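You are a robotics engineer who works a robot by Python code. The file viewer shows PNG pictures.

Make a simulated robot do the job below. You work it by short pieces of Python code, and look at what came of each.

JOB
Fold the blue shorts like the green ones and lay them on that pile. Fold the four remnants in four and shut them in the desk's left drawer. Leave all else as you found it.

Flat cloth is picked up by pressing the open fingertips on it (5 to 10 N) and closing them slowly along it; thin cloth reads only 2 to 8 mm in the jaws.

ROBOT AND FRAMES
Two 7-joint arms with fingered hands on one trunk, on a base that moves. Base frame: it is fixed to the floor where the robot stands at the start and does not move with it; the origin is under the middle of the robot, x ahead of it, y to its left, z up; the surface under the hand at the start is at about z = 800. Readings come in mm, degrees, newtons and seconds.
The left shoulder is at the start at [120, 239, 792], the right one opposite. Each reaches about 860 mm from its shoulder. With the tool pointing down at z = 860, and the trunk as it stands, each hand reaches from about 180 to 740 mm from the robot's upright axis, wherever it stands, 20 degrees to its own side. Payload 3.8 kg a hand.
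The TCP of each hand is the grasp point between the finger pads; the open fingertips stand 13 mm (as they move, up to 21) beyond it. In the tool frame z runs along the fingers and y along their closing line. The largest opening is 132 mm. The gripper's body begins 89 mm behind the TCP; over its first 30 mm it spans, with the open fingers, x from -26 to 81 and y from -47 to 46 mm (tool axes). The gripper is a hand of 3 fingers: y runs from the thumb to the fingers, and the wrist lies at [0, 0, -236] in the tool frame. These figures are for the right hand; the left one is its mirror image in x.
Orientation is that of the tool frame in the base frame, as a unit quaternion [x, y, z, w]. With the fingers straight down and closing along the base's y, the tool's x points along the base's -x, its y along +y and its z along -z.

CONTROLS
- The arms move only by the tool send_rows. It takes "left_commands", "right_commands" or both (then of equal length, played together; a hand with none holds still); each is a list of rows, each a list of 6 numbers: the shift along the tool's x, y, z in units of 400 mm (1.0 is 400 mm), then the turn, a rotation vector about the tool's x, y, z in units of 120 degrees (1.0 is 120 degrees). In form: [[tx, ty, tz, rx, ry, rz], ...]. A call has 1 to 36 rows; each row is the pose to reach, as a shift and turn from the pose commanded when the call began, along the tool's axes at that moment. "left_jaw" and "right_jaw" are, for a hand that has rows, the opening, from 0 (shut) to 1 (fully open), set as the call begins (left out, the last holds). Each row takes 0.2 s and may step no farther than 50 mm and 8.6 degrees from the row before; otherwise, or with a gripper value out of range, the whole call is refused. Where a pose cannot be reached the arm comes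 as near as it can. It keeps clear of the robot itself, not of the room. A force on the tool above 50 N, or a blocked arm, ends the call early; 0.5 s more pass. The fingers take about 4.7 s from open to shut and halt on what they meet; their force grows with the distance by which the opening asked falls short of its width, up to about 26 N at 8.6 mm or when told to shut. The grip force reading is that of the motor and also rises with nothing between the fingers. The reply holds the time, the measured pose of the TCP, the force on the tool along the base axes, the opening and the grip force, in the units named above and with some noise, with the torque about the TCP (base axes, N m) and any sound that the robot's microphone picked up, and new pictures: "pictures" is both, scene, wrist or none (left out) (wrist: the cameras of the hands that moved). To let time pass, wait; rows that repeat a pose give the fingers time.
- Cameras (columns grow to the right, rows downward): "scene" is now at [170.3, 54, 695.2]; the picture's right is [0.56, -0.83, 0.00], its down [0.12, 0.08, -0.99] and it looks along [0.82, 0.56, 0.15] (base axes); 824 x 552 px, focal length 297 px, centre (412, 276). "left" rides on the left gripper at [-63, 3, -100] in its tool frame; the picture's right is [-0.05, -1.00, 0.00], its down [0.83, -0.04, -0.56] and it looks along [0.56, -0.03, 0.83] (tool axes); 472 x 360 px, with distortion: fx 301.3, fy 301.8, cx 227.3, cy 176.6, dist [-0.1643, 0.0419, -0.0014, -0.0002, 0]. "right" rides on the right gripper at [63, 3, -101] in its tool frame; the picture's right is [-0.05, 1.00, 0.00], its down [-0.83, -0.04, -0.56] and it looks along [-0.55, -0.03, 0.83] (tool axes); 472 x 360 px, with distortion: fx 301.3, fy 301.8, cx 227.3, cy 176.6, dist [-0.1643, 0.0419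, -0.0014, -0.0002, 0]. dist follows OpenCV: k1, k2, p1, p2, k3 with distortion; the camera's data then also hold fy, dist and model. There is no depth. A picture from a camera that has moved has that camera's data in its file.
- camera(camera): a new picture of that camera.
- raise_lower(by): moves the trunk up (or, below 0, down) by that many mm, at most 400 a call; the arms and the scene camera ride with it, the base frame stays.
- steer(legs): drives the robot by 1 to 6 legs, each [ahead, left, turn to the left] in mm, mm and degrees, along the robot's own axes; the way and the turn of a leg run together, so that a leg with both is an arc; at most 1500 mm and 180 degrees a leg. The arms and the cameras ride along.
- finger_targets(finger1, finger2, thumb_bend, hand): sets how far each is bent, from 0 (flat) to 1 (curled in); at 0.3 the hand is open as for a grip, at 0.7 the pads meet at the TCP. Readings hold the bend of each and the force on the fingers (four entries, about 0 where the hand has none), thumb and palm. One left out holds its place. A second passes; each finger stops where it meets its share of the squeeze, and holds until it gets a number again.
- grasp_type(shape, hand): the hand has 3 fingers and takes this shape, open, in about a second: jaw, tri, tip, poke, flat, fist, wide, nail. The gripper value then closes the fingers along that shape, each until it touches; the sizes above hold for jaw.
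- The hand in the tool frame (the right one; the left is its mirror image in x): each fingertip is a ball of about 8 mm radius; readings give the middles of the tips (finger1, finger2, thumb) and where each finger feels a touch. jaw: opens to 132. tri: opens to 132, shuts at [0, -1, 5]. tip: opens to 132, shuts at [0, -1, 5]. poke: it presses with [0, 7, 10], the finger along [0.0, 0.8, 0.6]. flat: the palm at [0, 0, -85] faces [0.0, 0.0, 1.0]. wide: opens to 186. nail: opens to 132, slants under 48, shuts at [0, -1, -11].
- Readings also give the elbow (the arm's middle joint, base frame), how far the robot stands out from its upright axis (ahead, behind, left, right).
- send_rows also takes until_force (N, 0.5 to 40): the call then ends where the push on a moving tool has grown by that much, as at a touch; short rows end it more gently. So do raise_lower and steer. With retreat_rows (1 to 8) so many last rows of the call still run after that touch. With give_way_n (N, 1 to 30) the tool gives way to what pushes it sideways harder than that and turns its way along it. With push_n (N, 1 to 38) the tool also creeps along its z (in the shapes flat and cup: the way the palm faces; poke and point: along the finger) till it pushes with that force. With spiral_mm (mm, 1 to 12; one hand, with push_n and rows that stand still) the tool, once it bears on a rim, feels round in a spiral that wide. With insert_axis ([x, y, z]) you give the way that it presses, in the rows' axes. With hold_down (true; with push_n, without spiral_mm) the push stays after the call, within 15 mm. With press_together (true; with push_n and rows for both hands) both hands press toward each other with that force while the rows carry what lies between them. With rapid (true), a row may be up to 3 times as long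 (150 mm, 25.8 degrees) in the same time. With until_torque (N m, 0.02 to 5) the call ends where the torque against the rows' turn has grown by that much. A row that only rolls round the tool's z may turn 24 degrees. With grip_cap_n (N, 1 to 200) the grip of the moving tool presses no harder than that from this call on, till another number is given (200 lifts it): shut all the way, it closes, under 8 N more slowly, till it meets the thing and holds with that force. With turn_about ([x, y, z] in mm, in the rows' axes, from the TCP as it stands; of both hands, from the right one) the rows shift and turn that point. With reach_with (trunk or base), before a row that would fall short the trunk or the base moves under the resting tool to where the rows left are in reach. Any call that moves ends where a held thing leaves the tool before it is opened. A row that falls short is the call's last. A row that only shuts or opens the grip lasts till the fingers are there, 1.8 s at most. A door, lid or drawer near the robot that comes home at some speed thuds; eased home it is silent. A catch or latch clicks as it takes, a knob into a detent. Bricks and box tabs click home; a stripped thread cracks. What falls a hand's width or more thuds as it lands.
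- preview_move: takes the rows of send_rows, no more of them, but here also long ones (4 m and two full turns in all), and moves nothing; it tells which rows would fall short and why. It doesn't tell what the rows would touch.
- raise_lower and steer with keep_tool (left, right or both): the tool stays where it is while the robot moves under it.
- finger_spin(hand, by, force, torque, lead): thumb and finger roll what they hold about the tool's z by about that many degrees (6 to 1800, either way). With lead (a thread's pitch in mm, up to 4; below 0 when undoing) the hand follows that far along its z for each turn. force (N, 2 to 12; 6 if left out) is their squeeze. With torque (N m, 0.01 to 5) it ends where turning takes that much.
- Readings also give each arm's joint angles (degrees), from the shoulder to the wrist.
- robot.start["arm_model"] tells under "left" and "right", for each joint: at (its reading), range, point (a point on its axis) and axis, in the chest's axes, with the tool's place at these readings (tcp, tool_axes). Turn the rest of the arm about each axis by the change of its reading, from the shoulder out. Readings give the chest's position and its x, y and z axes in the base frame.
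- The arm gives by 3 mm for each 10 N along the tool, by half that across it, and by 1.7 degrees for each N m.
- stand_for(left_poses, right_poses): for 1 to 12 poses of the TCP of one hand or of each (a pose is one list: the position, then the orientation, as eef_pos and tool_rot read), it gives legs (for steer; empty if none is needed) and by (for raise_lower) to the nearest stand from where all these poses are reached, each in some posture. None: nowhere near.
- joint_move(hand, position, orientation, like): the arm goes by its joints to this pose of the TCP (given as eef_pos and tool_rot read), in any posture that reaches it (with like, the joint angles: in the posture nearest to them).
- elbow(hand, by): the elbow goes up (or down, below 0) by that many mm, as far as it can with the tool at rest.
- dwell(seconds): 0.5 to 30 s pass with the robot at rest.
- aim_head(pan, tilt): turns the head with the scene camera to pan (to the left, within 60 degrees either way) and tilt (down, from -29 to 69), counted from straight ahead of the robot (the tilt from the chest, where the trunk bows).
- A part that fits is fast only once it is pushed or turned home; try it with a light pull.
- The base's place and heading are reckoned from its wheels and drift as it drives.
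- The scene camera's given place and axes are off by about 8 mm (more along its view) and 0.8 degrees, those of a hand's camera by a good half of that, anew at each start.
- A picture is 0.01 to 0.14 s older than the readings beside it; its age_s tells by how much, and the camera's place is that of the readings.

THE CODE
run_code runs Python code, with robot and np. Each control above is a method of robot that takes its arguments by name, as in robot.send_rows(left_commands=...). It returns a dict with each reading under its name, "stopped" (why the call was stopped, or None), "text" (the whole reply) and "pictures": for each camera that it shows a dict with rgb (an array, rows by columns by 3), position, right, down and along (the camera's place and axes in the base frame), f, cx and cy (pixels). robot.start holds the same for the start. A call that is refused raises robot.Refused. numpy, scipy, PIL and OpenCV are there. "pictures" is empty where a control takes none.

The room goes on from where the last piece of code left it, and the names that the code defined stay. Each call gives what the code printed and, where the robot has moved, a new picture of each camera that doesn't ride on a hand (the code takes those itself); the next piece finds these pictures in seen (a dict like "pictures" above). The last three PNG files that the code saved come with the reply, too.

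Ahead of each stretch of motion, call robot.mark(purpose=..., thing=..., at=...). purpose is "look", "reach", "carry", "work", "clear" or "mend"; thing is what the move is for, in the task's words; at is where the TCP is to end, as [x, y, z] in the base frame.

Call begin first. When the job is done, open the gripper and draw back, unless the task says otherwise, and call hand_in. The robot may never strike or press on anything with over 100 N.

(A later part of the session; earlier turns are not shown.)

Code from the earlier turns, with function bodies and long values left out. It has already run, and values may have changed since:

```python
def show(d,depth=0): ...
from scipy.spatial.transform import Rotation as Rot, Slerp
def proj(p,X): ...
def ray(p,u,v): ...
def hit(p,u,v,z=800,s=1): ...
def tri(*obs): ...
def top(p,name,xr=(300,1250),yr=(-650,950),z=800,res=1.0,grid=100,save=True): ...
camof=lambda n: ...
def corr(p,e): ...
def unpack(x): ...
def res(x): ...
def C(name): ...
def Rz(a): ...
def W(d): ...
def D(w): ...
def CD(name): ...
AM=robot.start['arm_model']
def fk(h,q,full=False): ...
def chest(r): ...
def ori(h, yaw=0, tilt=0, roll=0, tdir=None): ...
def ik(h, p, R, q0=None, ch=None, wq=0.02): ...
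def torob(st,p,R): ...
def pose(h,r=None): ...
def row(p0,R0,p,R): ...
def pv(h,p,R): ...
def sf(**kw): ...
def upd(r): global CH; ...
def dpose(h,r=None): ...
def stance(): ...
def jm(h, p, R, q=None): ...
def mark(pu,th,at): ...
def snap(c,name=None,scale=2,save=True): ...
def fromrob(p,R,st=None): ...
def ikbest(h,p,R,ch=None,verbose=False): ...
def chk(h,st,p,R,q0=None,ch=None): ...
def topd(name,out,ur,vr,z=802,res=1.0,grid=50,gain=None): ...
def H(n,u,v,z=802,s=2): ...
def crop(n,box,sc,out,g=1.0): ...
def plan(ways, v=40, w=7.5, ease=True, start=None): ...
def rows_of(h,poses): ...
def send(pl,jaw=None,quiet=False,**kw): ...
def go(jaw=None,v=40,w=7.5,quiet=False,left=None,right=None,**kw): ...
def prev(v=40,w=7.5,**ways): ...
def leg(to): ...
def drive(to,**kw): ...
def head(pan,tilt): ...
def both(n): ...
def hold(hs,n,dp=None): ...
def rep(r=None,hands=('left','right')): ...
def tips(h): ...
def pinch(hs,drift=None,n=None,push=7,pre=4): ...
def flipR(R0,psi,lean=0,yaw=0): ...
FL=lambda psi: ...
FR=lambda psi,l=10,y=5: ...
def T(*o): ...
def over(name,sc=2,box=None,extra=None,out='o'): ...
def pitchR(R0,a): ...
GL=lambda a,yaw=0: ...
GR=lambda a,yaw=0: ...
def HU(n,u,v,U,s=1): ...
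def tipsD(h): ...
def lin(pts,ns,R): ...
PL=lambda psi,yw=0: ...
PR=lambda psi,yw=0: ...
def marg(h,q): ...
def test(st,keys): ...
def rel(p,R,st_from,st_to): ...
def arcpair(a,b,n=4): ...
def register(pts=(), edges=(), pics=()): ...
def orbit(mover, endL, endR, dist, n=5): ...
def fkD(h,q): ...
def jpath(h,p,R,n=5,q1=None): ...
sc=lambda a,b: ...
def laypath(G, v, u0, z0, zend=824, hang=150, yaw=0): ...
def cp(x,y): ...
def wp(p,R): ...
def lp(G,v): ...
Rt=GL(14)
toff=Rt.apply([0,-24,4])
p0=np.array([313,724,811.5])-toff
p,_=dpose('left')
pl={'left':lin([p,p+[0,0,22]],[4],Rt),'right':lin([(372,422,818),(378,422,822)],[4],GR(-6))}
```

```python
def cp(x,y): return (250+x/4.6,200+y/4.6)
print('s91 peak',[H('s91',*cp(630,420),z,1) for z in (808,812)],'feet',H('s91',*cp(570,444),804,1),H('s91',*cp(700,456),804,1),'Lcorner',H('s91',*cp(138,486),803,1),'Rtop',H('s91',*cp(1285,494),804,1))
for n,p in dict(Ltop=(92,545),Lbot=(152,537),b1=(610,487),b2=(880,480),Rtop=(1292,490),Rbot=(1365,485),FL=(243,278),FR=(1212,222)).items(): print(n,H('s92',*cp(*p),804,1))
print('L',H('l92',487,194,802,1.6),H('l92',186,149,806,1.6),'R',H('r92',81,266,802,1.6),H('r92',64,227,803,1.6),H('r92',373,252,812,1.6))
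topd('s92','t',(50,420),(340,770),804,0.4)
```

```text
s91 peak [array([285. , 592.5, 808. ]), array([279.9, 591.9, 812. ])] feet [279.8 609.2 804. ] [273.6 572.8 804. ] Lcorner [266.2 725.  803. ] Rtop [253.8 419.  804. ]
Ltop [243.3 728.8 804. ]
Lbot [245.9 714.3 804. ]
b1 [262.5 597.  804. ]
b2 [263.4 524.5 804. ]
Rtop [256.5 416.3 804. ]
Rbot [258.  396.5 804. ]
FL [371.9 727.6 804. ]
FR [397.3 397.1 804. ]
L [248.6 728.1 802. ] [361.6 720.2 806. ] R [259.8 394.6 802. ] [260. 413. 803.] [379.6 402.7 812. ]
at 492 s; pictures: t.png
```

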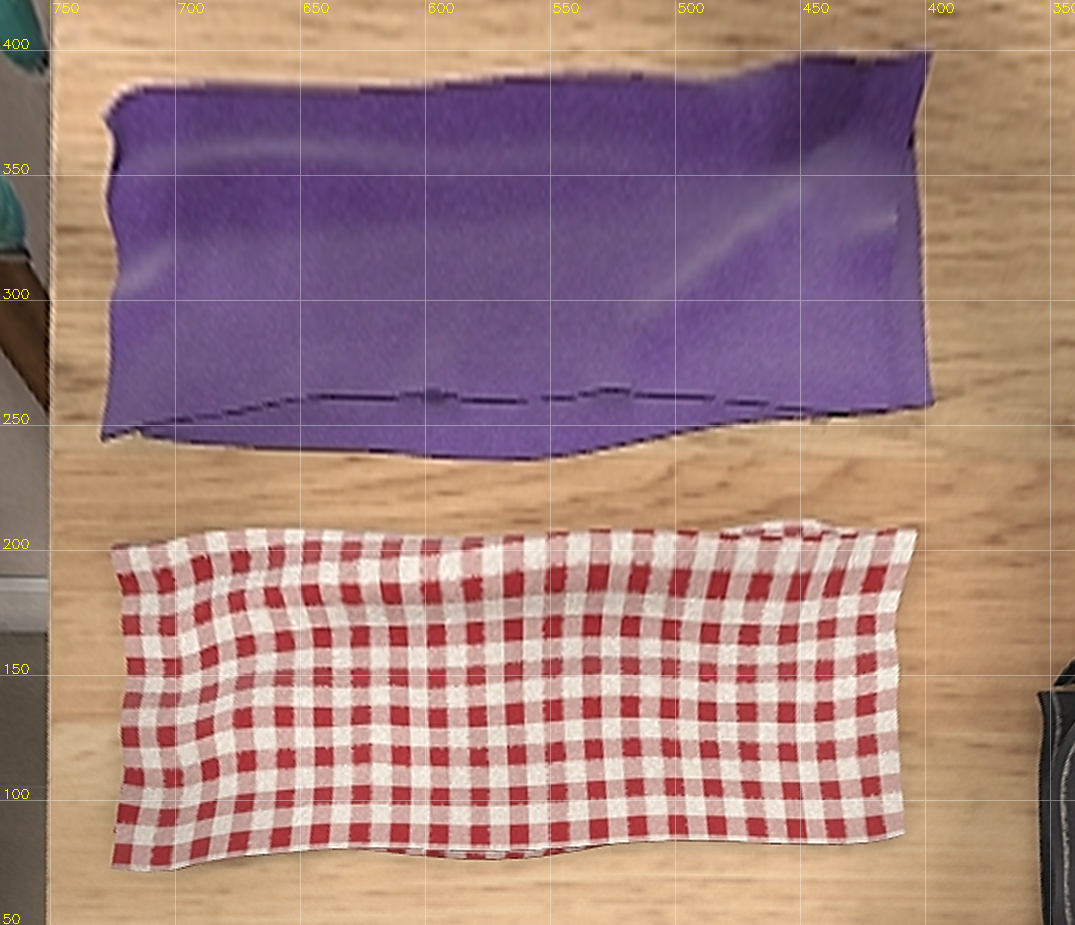

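```python
L=[((300,640,875),ori('left',-45)),((314,562,855),ori('left',0))]
R_=[((280,370,890),GR(0)),((180,330,900),GR(0))]
o=prev(left=L,right=R_,v=35); print(o['text'][:60])
print(AM['right']['range'])
for st in [(-450,560,0),(-450,450,0),(-450,344,0)]:
    print(st)
    for nm,Rk in (('camnear45',ori('right',180,-45)),('camfar45',ori('right',0,45)),('camnear45 yaw',Rz(25)*ori('right',180,-45))):
        print(' ',nm)
        for u in (26,-120,-255): chk('right',st,(u,344,722),Rk)
```

```text
14 rows: ['every row is in reach']
every row is in reach
left fingertips at the last pose, as n
[[-66.0, 170.0], [-23.0, 147.0], [-147.0, 147.0], [2.0, 144.0], [-164.0, 164.0], [-115.0, 115.0], [-172.0, 172.0]]
(-450, 560, 0)
  camnear45
right rob [ 476. -216.  722.] err 0.0 [ 25.  46. -47. 111.  -1. -62. -23.] elbow [ 125. -447.  938.] wrist [ 309. -216.  889.]
right rob [ 330. -216.  722.] err 0.0 [ -6.  39. -37. 130. -18. -63. -34.] elbow [ -45. -430.  911.] wrist [ 163. -216.  889.]
right rob [ 195. -216.  722.] err 0.1 [-38.  30. -32. 136. -35. -45. -41.] elbow [-213. -372.  972.] wrist [  28. -216.  889.]
  camfar45
right rob [ 476. -216.  722.] err 0.0 [ 19.  38. -37. 111.  -2. -62. 146.] elbow [  93. -422.  908.] wrist [ 309. -216.  889.]
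right rob [ 330. -216.  722.] err 0.0 [-14.  25. -26. 129. -15. -58. 128.] elbow [ -96. -366.  889.] wrist [ 163. -216.  889.]
right rob [ 195. -216.  722.] err 0.1 [-42.  21. -26. 136. -28. -39. 126.] elbow [-237. -325.  974.] wrist [  28. -216.  889.]
  camnear45 yaw
right rob [ 476. -216.  722.] err 0.0 [ 16.  45. -30. 107.  26. -43. -70.] elbow [  81. -455.  930.] wrist [ 325. -287.  889.]
right rob [ 330. -216.  722.] err 0.0 [-13.  38. -19. 127.  18. -44. -81.] elbow [ -81. -432.  923.] wrist [ 179. -287.  889.]
right rob [ 195. -216.  722.] err 0.0 [ -42.   28.  -14.  135.   21.  -32. -104.] elbow [-228. -366.  985.] wrist [  43. -287.  889.]
(-450, 450, 0)
  camnear45
right rob [ 476. -106.  722.] err 0.0 [ 54.  39. -81. 107.   1. -75.   6.] elbow [ 253. -384.  985.] wrist [ 309. -106.  889.]
right rob [ 330. -106.  722.] err 0.0 [  56.   38. -104.  125.   -8.  -96.   25.] elbow [ 257. -374.  982.] wrist [ 163. -106.  889.]
right rob [ 195. -106.  722.] err 0.0 [  20.   36.  -94.  131.  -39. -101.    3.] elbow [  77. -401.  891.] wrist [  28. -106.  889.]
  camfar45
right rob [ 476. -106.  722.] err 0.0 [ 31.  29. -52. 106.  -8. -73. 157.] elbow [ 155. -362.  897.] wrist [ 309. -106.  889.]
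right rob [ 330. -106.  722.] err 0.0 [  77.   28. -124.  124.    5.  -96. -130.] elbow [ 326. -301. 1047.] wrist [ 163. -106.  889.]
right rob [ 195. -106.  722.] err 0.0 [-13.  29. -65. 131. -50. -75. 157.] elbow [-103. -375.  896.] wrist [  28. -106.  889.]
  camnear45 yaw
right rob [ 476. -106.  722.] err 0.0 [ 27.  38. -46. 107.  10. -52. -51.] elbow [ 139. -410.  916.] wrist [ 325. -177.  889.]
right rob [ 330. -106.  722.] err 0.0 [ -0.  33. -41. 127.  -6. -56. -59.] elbow [ -19. -401.  887.] wrist [ 179. -177.  889.]
right rob [ 195. -106.  722.] err 0.0 [  58.   35. -133.  135.  -29.  -98.   26.] elbow [ 257. -367.  977.] wrist [  44. -177.  889.]
(-450, 344, 0)
  camnear45
right rob [476.   0. 722.] err 0.1 [ 49.  20. -72.  95.  -3. -81.  -4.] elbow [ 241. -288.  929.] wrist [309.  -0. 889.]
right rob [330.   0. 722.] err 0.1 [ 30.  17. -75. 112. -23. -94.  -8.] elbow [ 137. -297.  870.] wrist [163.  -0. 889.]
right rob [195.   0. 722.] err 0.0 [  14.   15.  -88.  118.  -43. -101.   -8.] elbow [  40. -296.  849.] wrist [ 28.  -0. 889.]
  camfar45
right rob [476.   0. 722.] err 0.0 [  76.   22. -102.   95.   15.  -78. -154.] elbow [ 327. -260. 1037.] wrist [309.  -0. 889.]
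right rob [330.   0. 722.] err 0.0 [ 17.  12. -64. 112. -32. -87. 158.] elbow [  66. -280.  849.] wrist [163.  -0. 889.]
right rob [195.   0. 722.] err 0.0 [ -4.  12. -75. 118. -53. -86. 158.] elbow [ -61. -284.  856.] wrist [ 28.  -0. 889.]
  camnear45 yaw
right rob [476.   0. 722.] err 0.0 [ 47.  31. -69. 101.   4. -59. -26.] elbow [ 232. -350.  942.] wrist [325. -71. 889.]
right rob [330.   0. 722.] err 0.0 [ 49.  33. -92. 120. -11. -77.  -3.] elbow [ 232. -359.  947.] wrist [179. -71. 889.]
right rob [195.   0. 722.] err 0.0 [ 18.  29. -88. 127. -35. -82. -21.] elbow [  65. -368.  873.] wrist [ 44. -71. 889.]
at 492 s; pictures: scene
```

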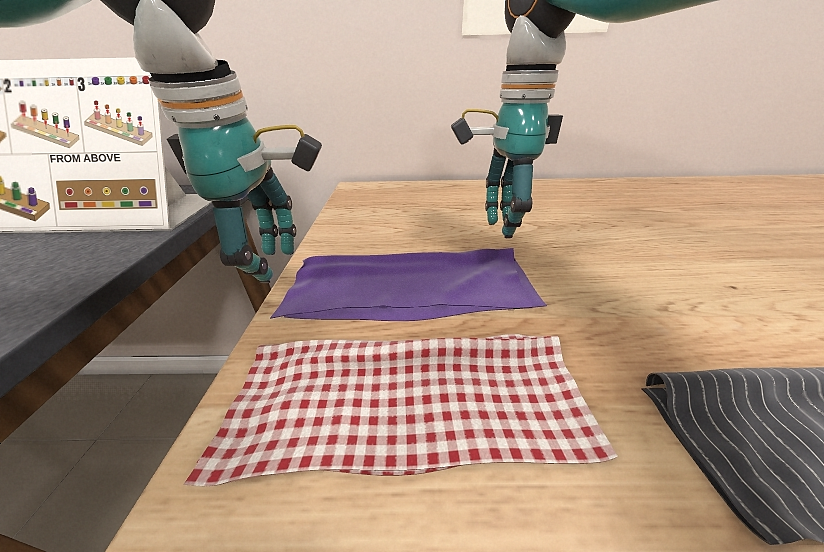

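```python
mark('reach','purple remnant',[314,562,816])
r=go(left=L,right=R_,jaw=dict(left=80,right=60),v=35)
snap('scene','s93',1.6,True); snap('left','l93',save=False); crop('l93',(0,0,472,360),2.4,'b',2.0)
print(tipsD('left'))
```

```text
t 495.8 stopped: None stance [-208.6  561.2   -0.7] chest z 1171.6
  left [314.3 562.2 854.6] z [0.0, 0.0, -1.0] y [-0.0, 1.0, 0.0] F [0.1, 0.9, -0.1] w 78.2 g 0.1 q [81, 22, -60, 69, 69, -93, 150] elb [ 141.  806. 1086.]
  right [179.5 329.  898.8] z [-0.0, 0.0, -1.0] y [1.0, 0.0, -0.0] F [-0.4, 0.2, -0.5] w 59.8 g 0.0 q [78, 72, -71, 121, 86, -81, 65] elb [  32.   73. 1181.]
   ['stops so far: 1']
[[326.4 608.7 849.6]
 [302.4 609.  849.4]
 [314.5 512.9 850.2]]
at 496 s; pictures: scene, s93.png, b.png
```

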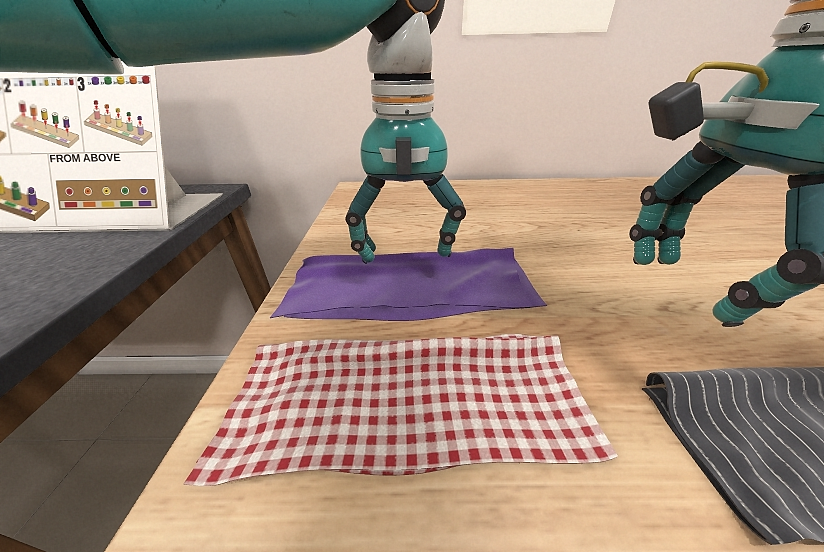

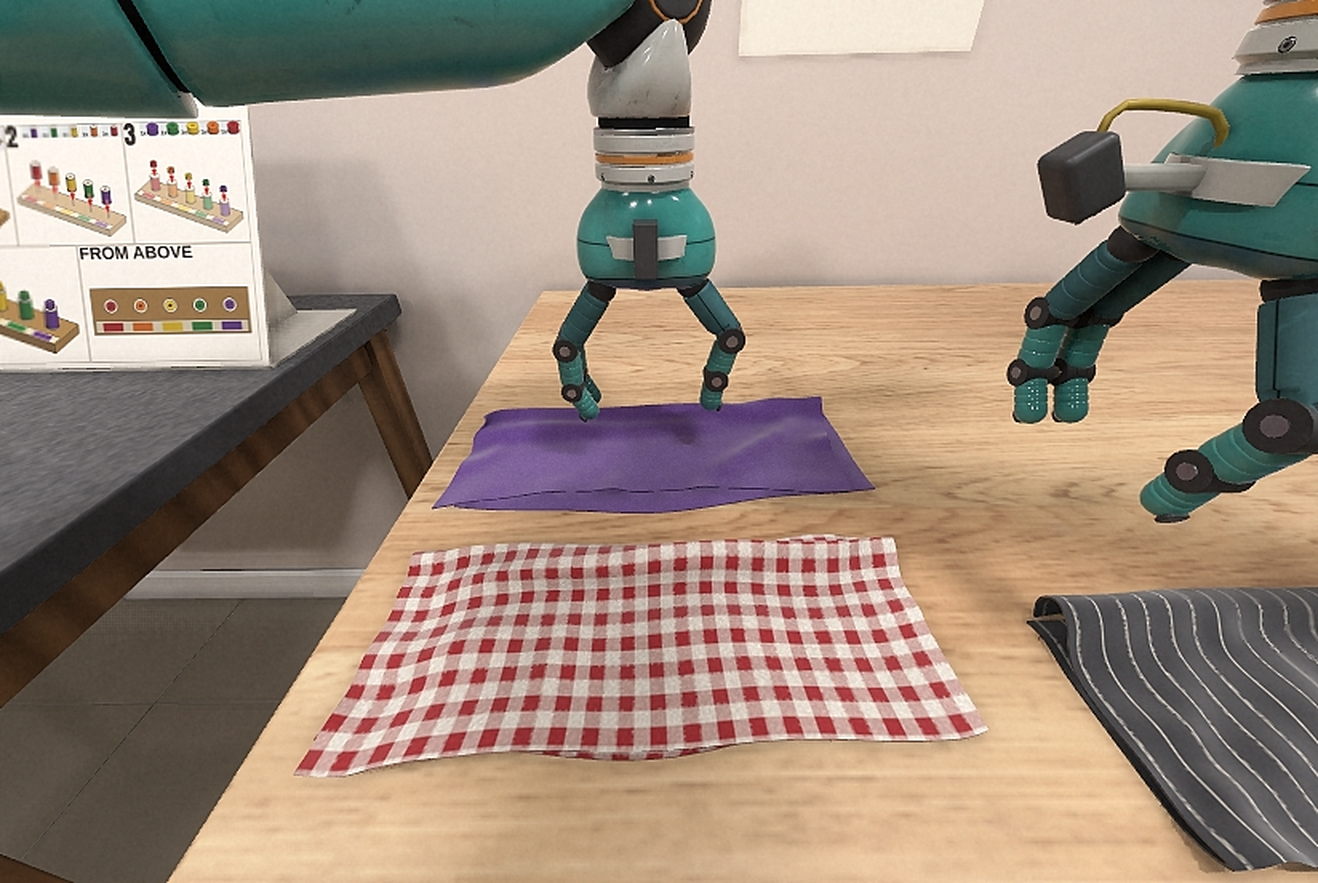

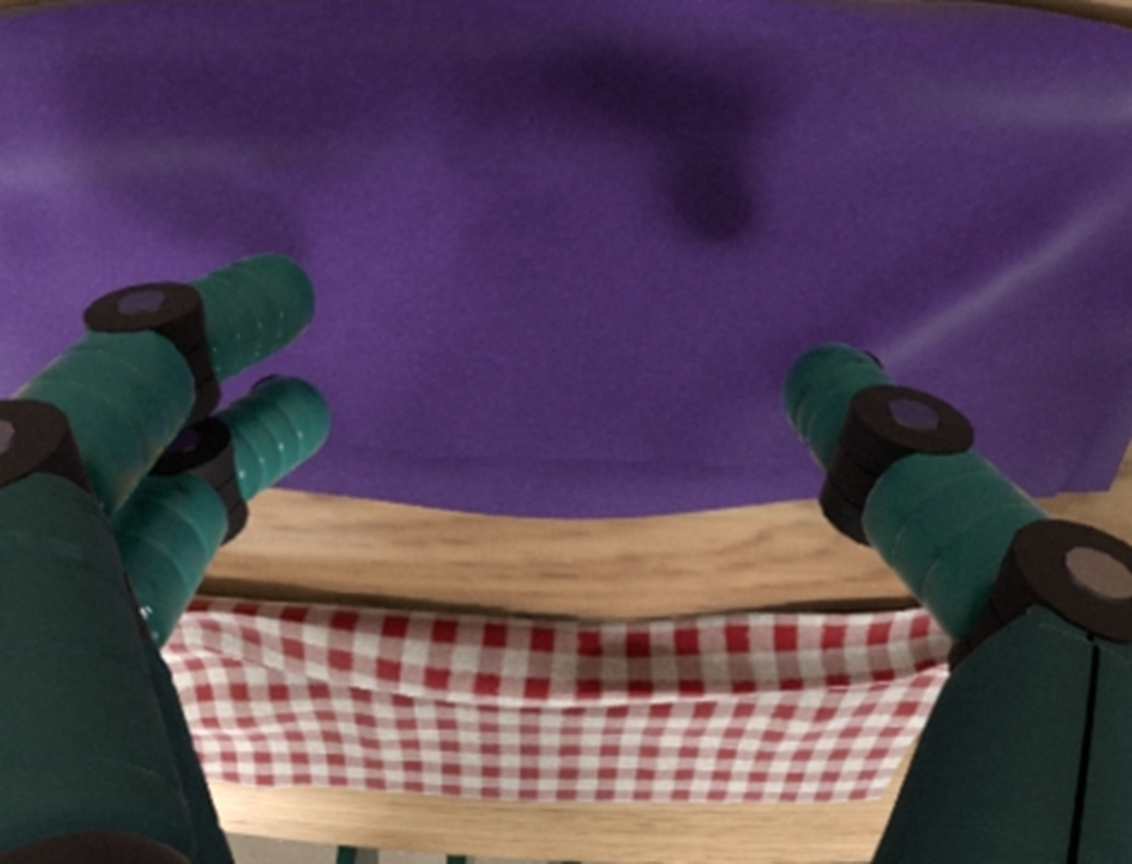

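```python
print(H('l93',1110,490,802,2.4),H('l93',1058,495,803,2.4),H('l93',570,518,802,2.4),H('l93',570,466,804,2.4))
q=CD('s93'); print([np.round(np.array(proj(q,t))*1.6,1) for t in tipsD('left')])
crop('s93',(340,225,480,275),10,'a')
```

```text
[252.7 382.1 802. ] [251.  401.5 803. ] [235.6 550.7 802. ] [255.9 552.3 804. ]
[array([599.6, 396.3]), array([596.2, 411.8]), array([717.2, 400.9])]
at 496 s; pictures: a.png
```

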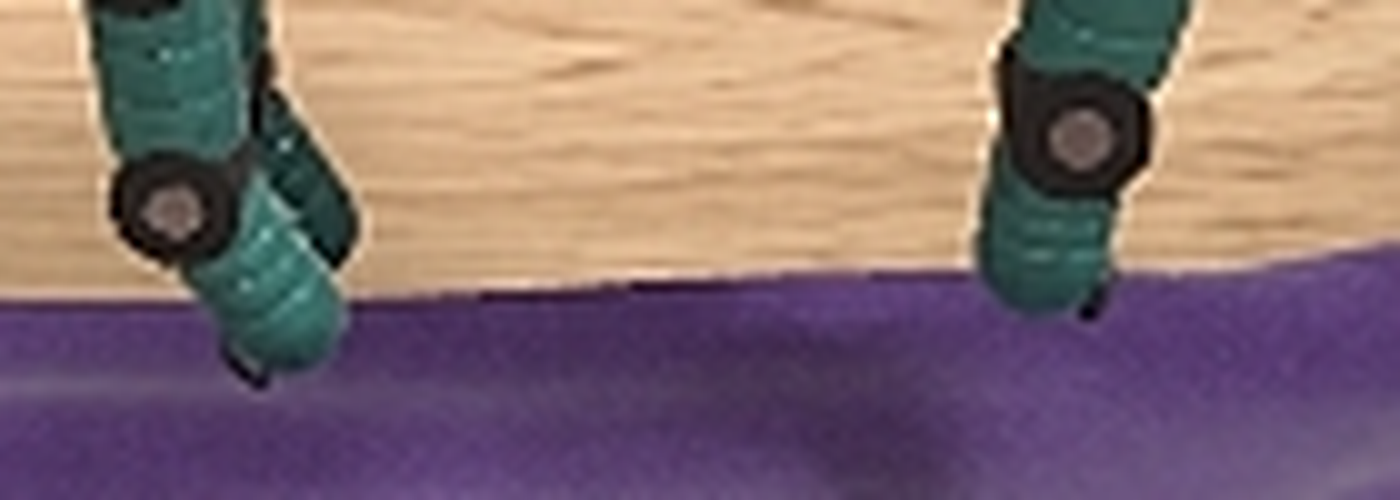

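```python
r=go(left=[((315,558,835),ori('left',0)),((315,558,817),ori('left',0))],v=22,quiet=True)
mark('work','purple remnant',[315,558,815])
r=send(hold(['left'],3),push_n=7,quiet=True)
r=send(hold(['left'],6),jaw=dict(left=48),push_n=7); print(tipsD('left'))
snap('scene','s94',1.6,False); crop('s94',(250,200,570,350),4.6,'a',1.2); snap('left','l94',save=False); crop('l94',(0,0,472,300),2.8,'b',2.0)
```

```text
t 499.1 stopped: stopped in row 3 (left hand): the held thing left the tool; the commanded pose is now the measured one stance [-208.6  561.2   -0.7] chest z 1171.6
  left [315.8 557.7 814.1] z [0.0, 0.0, -1.0] y [-0.0, 1.0, 0.0] F [-0.1, 0.2, 6.8] w 47.9 g 0.2 q [78, 19, -61, 65, 66, -89, 148] elb [ 135.  796. 1066.]
   ['stops so far: 1', 'stopped in row 3 (left hand): the held thing left the tool; the commanded pose is now the measured one']
[[327.7 589.5 809.1]
 [302.7 588.  808.8]
 [315.9 524.8 810.4]]
at 499 s; pictures: scene, a.png, b.png
```

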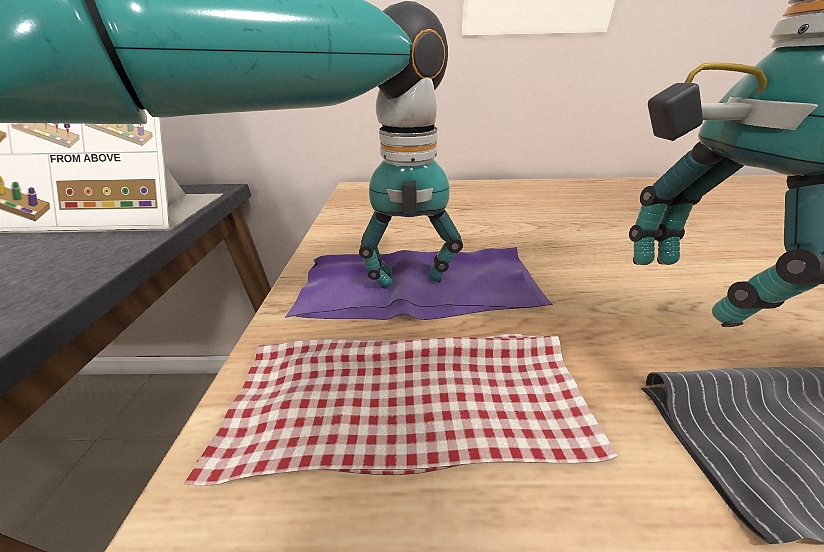

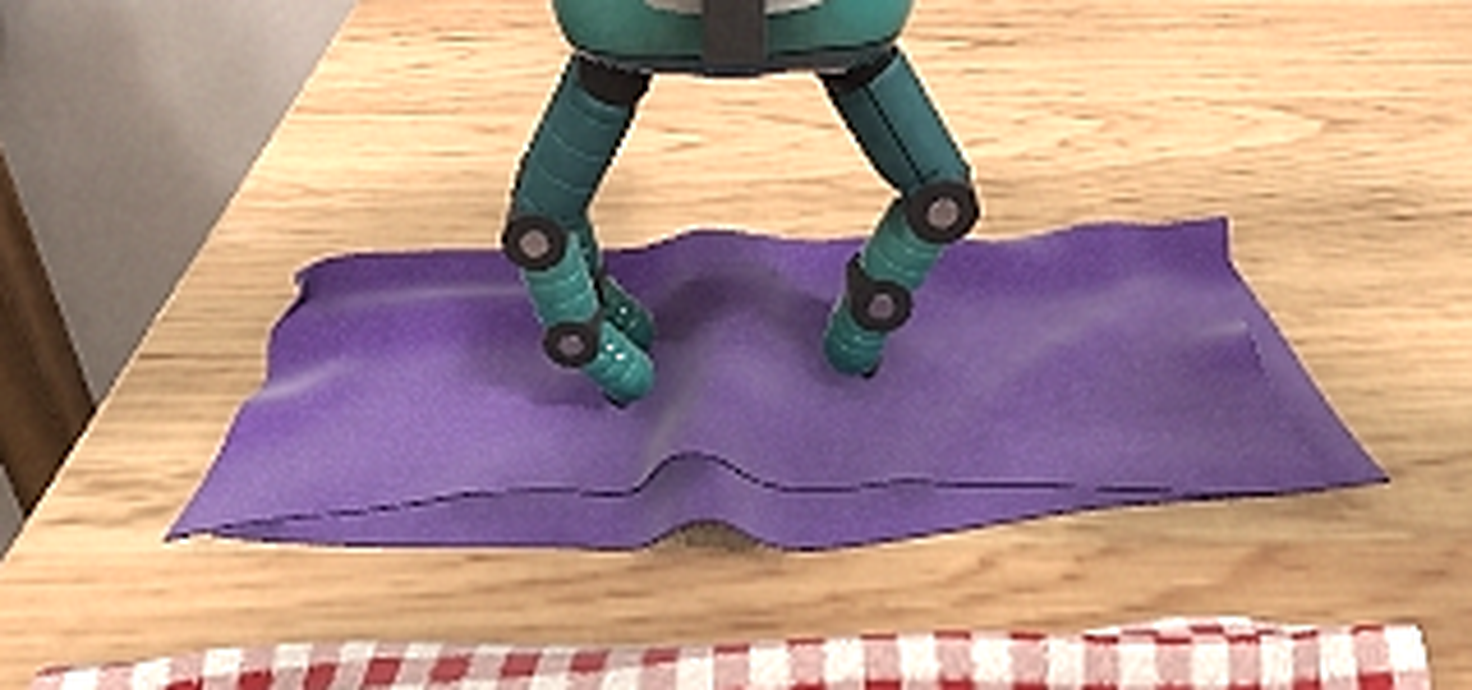

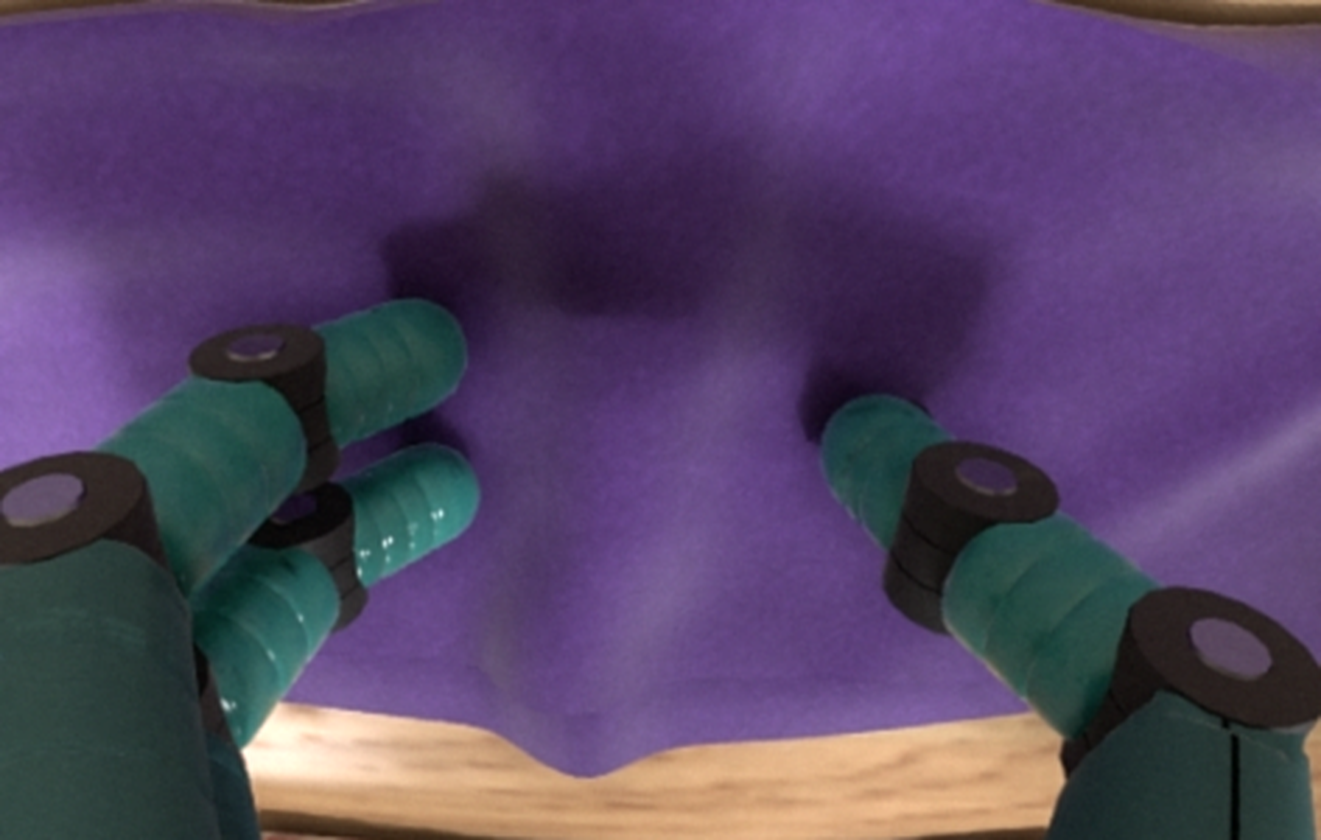

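```python
def cp(x,y): return (250+x/4.6,200+y/4.6)
for n,p,z in [('Ltop',(163,540),804),('Lbot',(215,533),803),('Rbot',(1390,481),803),('FL',(296,275),806),('FR',(1226,217),812),('ridge top edge',(695,452),815),('ridge bot edge',(700,521),812),('ridge far',(705,230),820),('footL',(630,494),804),('footR',(790,488),804)]: print(n,H('s94',*cp(*p),z,1))
print(H('l94',590,777,812,2.8),H('l94',575,713,815,2.8))
```

```text
Ltop [244.4 710.8 804. ]
Lbot [247.8 698.7 803. ]
Rbot [260.2 388.6 803. ]
FL [369.6 708.8 806. ]
FR [386.5 396.8 812. ]
ridge top edge [262.9 573.7 815. ]
ridge bot edge [239.3 572.  812. ]
ridge far [370.3 572.6 820. ]
footL [259.2 591.3 804. ]
footR [260.5 548.7 804. ]
[234.6 562.2 812. ] [257.1 565.2 815. ]
at 499 s; pictures: none, as the robot has not moved
```

```python
mark('mend','purple remnant',[315,549,815])
Rr=ori('left',0,0,2.0)
r=send({'left':[((315,557,821),ori('left',0,0,1))]},quiet=True)
r=send({'left':[((315,553,822),Rr),((315,549,822),Rr),((315,549,820),Rr),((315,549,816),Rr)]},jaw=dict(left=68),quiet=True)
r=send(hold(['left'],3),push_n=9); print(tipsD('left'),r['left_moment'])
snap('scene','s95',1.6,False); crop('s95',(250,200,570,350),4.6,'a',1.2)
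```

```text
t 502.1 stopped: None stance [-208.6  561.2   -0.7] chest z 1171.2
  left [314.7 549.  814.3] z [0.0, 0.02, -1.0] y [-0.0, 1.0, 0.02] F [-0.6, 1.6, 9.1] w 67.0 g 0.1 q [80, 17, -62, 63, 66, -90, 148] elb [ 135.  783. 1068.]
   ['stops so far: 1']
[[326.2 590.8 808.1]
 [302.3 590.8 809.8]
 [314.6 506.7 809. ]] [-0.45, 0.14, -0.06]
at 502 s; pictures: scene, a.png
```

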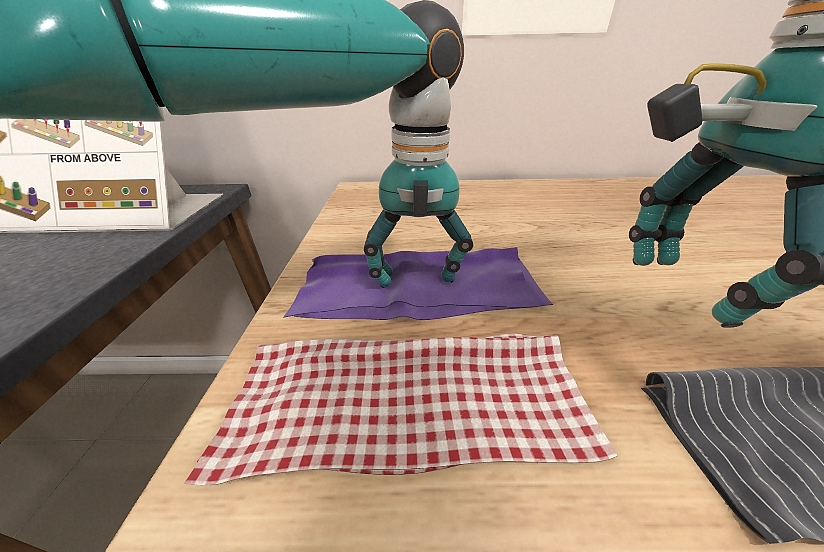

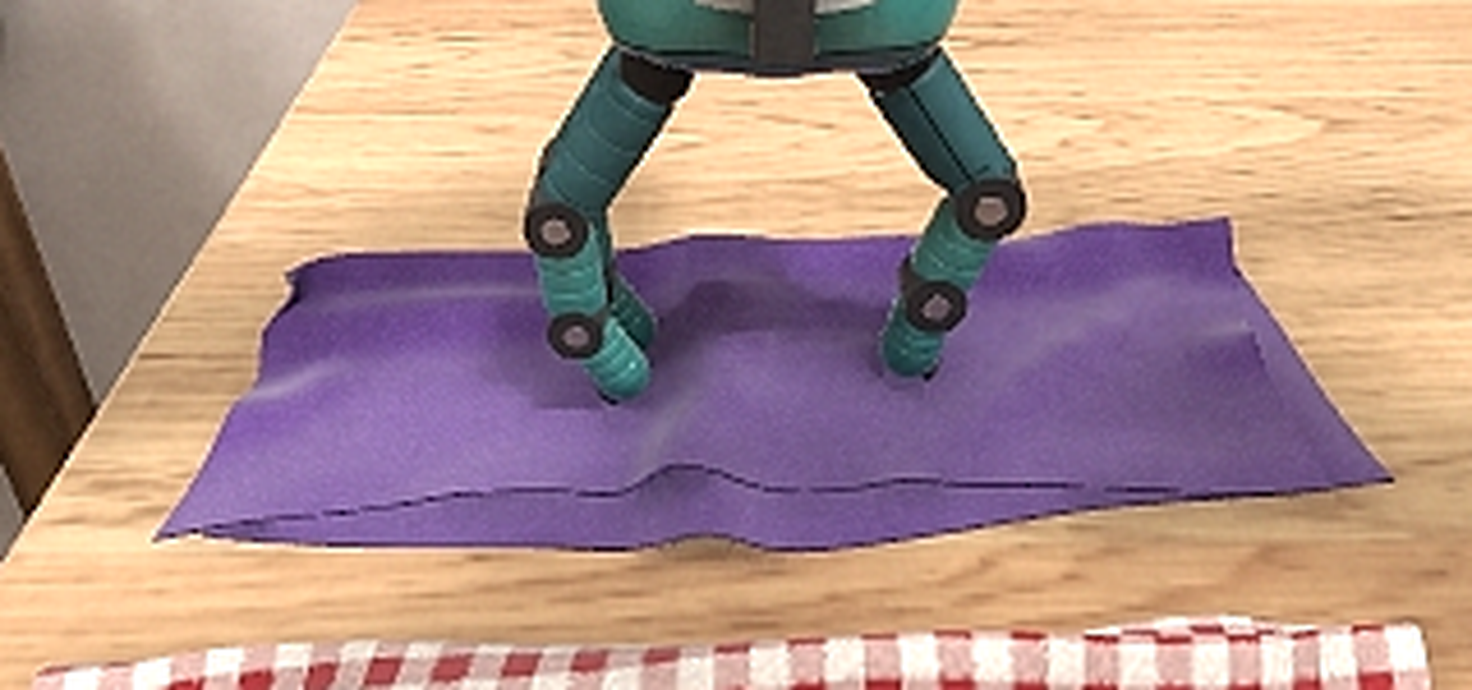

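```python
def bal(h,r):
    # where the push acts along the closing line, mm from the TCP (+ = fingers)
    p,R=pose(h,r); M=np.array(r[h+'_moment']); F=np.array(r[h+'_force'])
    Mt=R.inv().apply(M); Ft=R.inv().apply(F)
    return np.round(Mt,2),np.round(Ft,1),round(1000*Mt[0]/Ft[2],1)
print(bal('left',r))
p,R0=dpose('left')
R1=Rot.from_euler('x',-0.9,degrees=True)*R0
r=send({'left':[(p,R1)]*3},push_n=9); print(bal('left',r))
```

```text
(array([0.5, 0.1, 0.1]), array([ 0.8,  1.7, -9.1]), np.float64(-51.5))
t 502.9 stopped: None stance [-208.6  561.2   -0.7] chest z 1171.2
  left [314.9 549.3 813.9] z [0.01, 0.01, -1.0] y [0.0, 1.0, 0.01] F [-0.9, 2.1, 8.8] w 67.3 g 0.1 q [79, 18, -62, 63, 66, -89, 148] elb [ 135.  785. 1067.]
   ['stops so far: 1']
(array([0.4, 0.1, 0.1]), array([ 1.2,  2. , -8.8]), np.float64(-49.1))
at 503 s; pictures: scene
```

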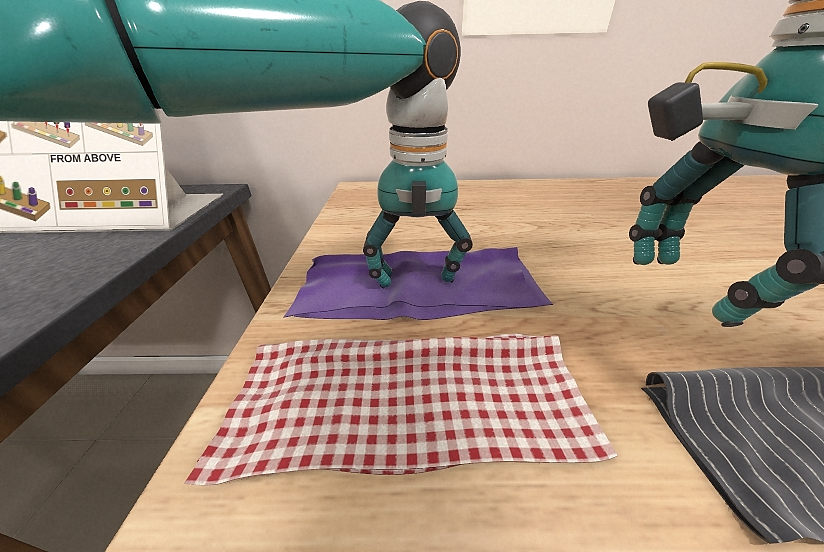

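```python
p,R0=dpose('left')
R1=Rot.from_euler('x',-0.9,degrees=True)*R0
r=send({'left':[(p,R1)]*3},push_n=9); print(bal('left',r),r['left_moment'],tipsD('left'), r['left_finger forces'] if 'left_finger forces' in r else [k for k in r if 'left' in k])
```

```text
t 503.7 stopped: None stance [-208.6  561.2   -0.7] chest z 1171.2
  left [315.6 549.5 814. ] z [0.01, 0.0, -1.0] y [0.0, 1.0, 0.0] F [-0.7, 2.3, 8.6] w 68.7 g 0.1 q [79, 18, -61, 64, 66, -89, 148] elb [ 135.  788. 1066.]
   ['stops so far: 1']
(array([0.3, 0.1, 0. ]), array([ 1. ,  2.2, -8.6]), np.float64(-34.4)) [-0.28, 0.12, -0.02] [[327.5 591.2 808.5]
 [303.3 591.2 808.6]
 [316.  507.  809.8]] [0.0, 0.1, 0.0, 0.1, 0.0, 0.0]
at 504 s; pictures: scene
```

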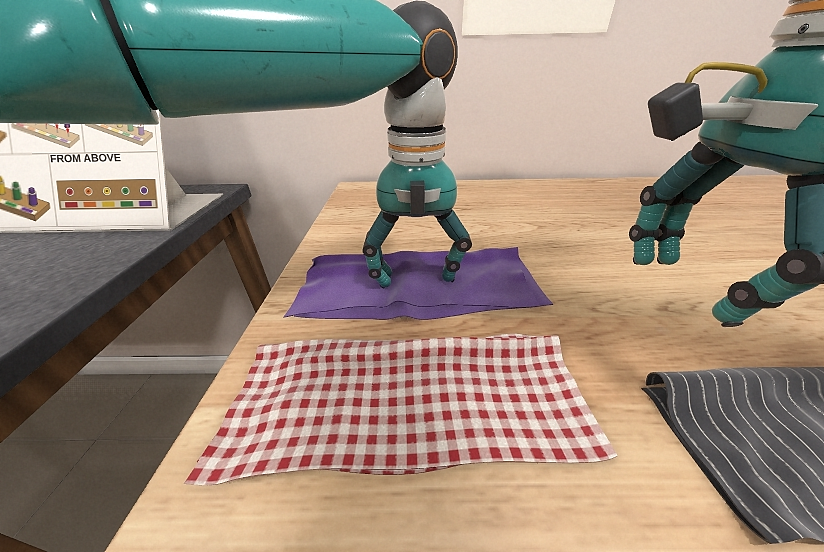

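```python
mark('work','purple remnant',[315,549,815])
r=send(hold(['left'],6),jaw=dict(left=40),push_n=9); print(bal('left',r),tipsD('left'))
snap('scene','s96',1.6,False); crop('s96',(250,200,570,350),4.6,'a',1.2); snap('left','l96',save=False); crop('l96',(0,0,472,300),2.8,'b',2.0)
```

```text
t 505.9 stopped: None stance [-208.6  561.2   -0.7] chest z 1171.2
  left [315.7 548.9 812. ] z [0.01, 0.01, -1.0] y [0.0, 1.0, 0.01] F [-1.0, 1.7, 12.3] w 19.4 g 0.5 q [79, 17, -61, 63, 66, -89, 148] elb [ 135.  786. 1066.]
   ['stops so far: 1']
(array([ 0.1,  0. , -0. ]), array([  1.2,   1.6, -12.3]), np.float64(-7.8)) [[327.8 563.  808.3]
 [304.2 562.8 809.5]
 [315.8 535.7 810.2]]
at 506 s; pictures: scene, a.png, b.png
```

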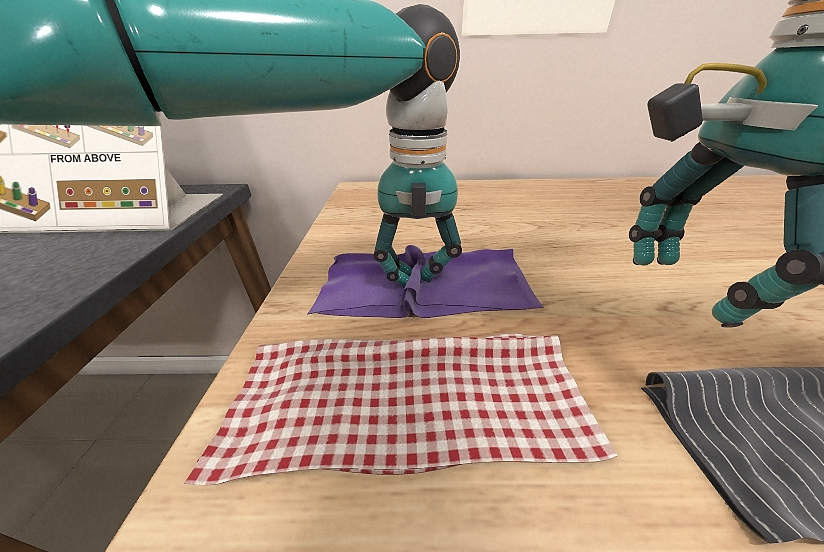

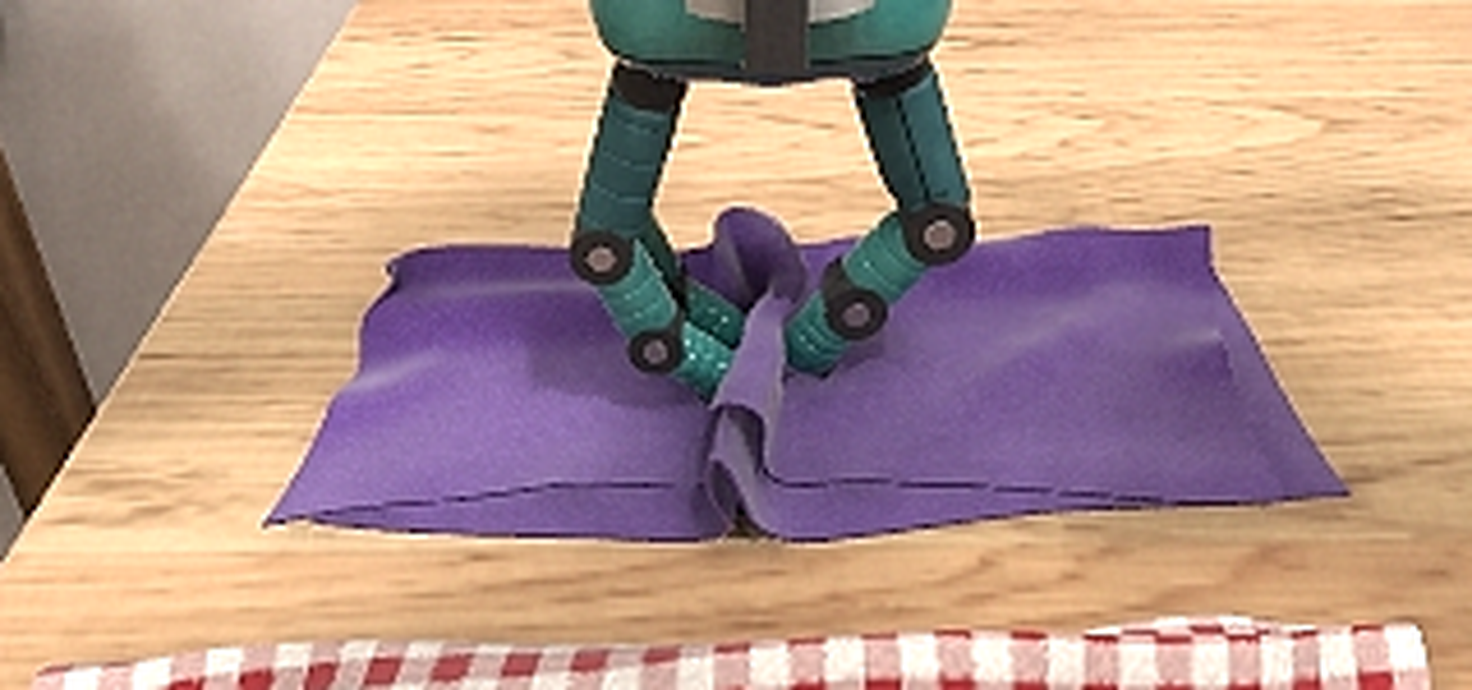

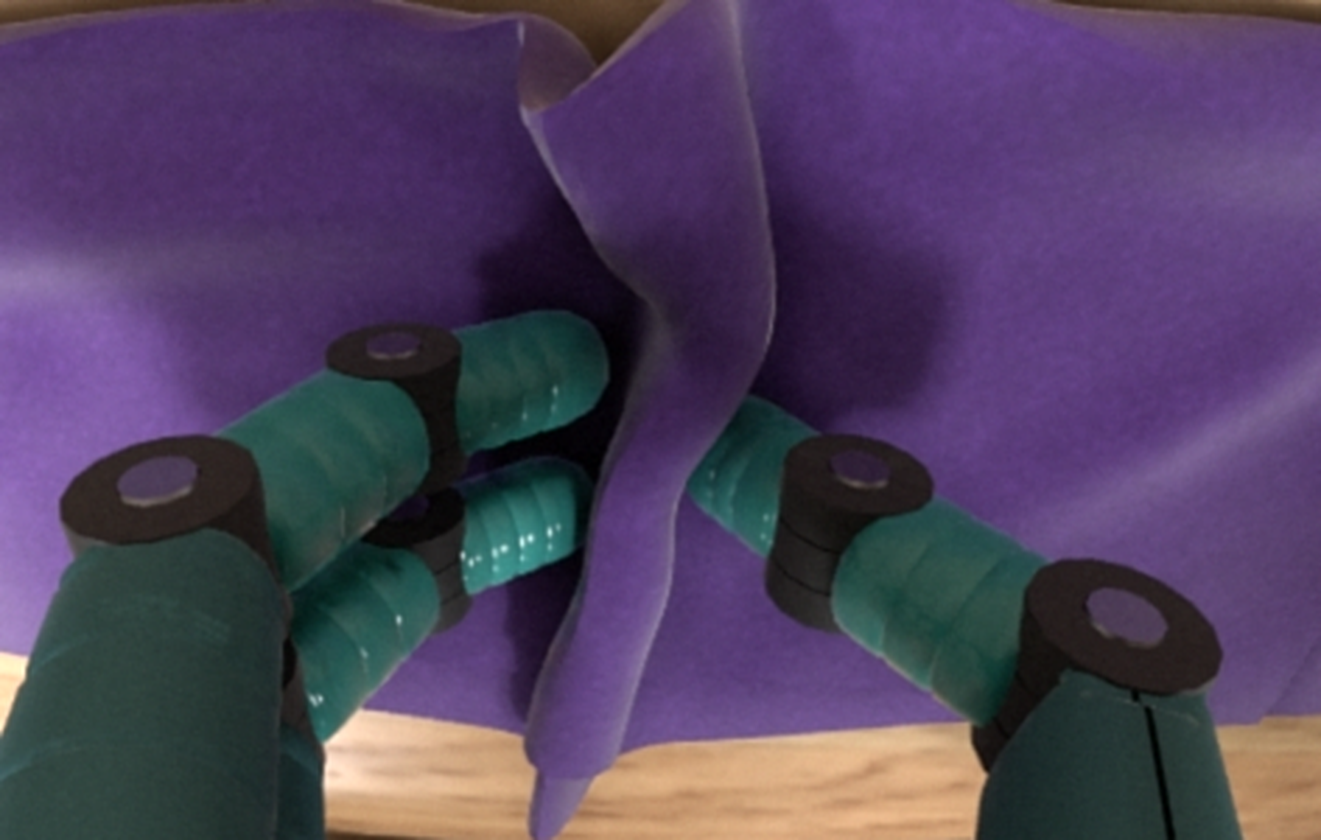

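```python
for n,p,z in [('Ltop',(262,526),804),('Lbot',(310,518),803),('Rbot',(1350,493),803),('Rtop',(1280,497),803),('FL',(386,268),806),('FR',(1210,226),812),('ridge bot foot',(742,535),803),('Lmid',(330,405),805),('Rmid',(1265,350),803),('Rmidtop',(1226,345),805),('thumb',(808,350),810),('finger',(712,372),810)]: print(n,H('s96',*cp(*p),z,1))
```

```text
Ltop [248.8 686.7 804. ]
Lbot [252.7 675.4 803. ]
Rbot [255.5 400.9 803. ]
Rtop [254.4 419.7 803. ]
FL [372.9 679.8 806. ]
FR [380.6 403.8 812. ]
ridge bot foot [243.4 561.7 803. ]
Lmid [299.1 680.9 805. ]
Rmid [321.1 402.5 803. ]
Rmidtop [321.3 414.6 805. ]
thumb [315.5 541.5 810. ]
finger [305.2 570.  810. ]
at 506 s; pictures: none, as the robot has not moved
```

```python
R0=ori('left',0,0,0.3)
r=send({'left':[((315,547,820),R0),((315,541,821),R0),((315,538.5,821),R0),((315,538.5,816),R0)]},jaw=dict(left=40),quiet=True); print(tipsD('left'))
r=pinch(['left'],push=7,pre=3)
snap('scene','s97',1.6,False); crop('s97',(250,200,570,350),4.6,'a',1.2); snap('left','l97',save=False); crop('l97',(0,0,472,300),2.8,'b',2.0)
```

```text
[[326.4 566.3 808.6]
 [302.8 566.9 809.5]
 [314.9 508.5 811.4]]
pressed [(np.float64(814.0), [-0.5, 0.2, 7.7])]
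t 512.7 stopped: None stance [-208.6  561.2   -0.7] chest z 1171.3
  left [315.5 538.7 814.4] z [-0.0, 0.01, -1.0] y [0.0, 1.0, 0.01] F [-0.2, 1.8, 6.3] w 0.0 g 25.8 q [80, 16, -61, 60, 66, -90, 148] elb [ 135.  773. 1067.]
   ['stops so far: 1']
[('gap 17.2', [0.71, 0.71, 0.69])]
at 513 s; pictures: scene, a.png, b.png
```

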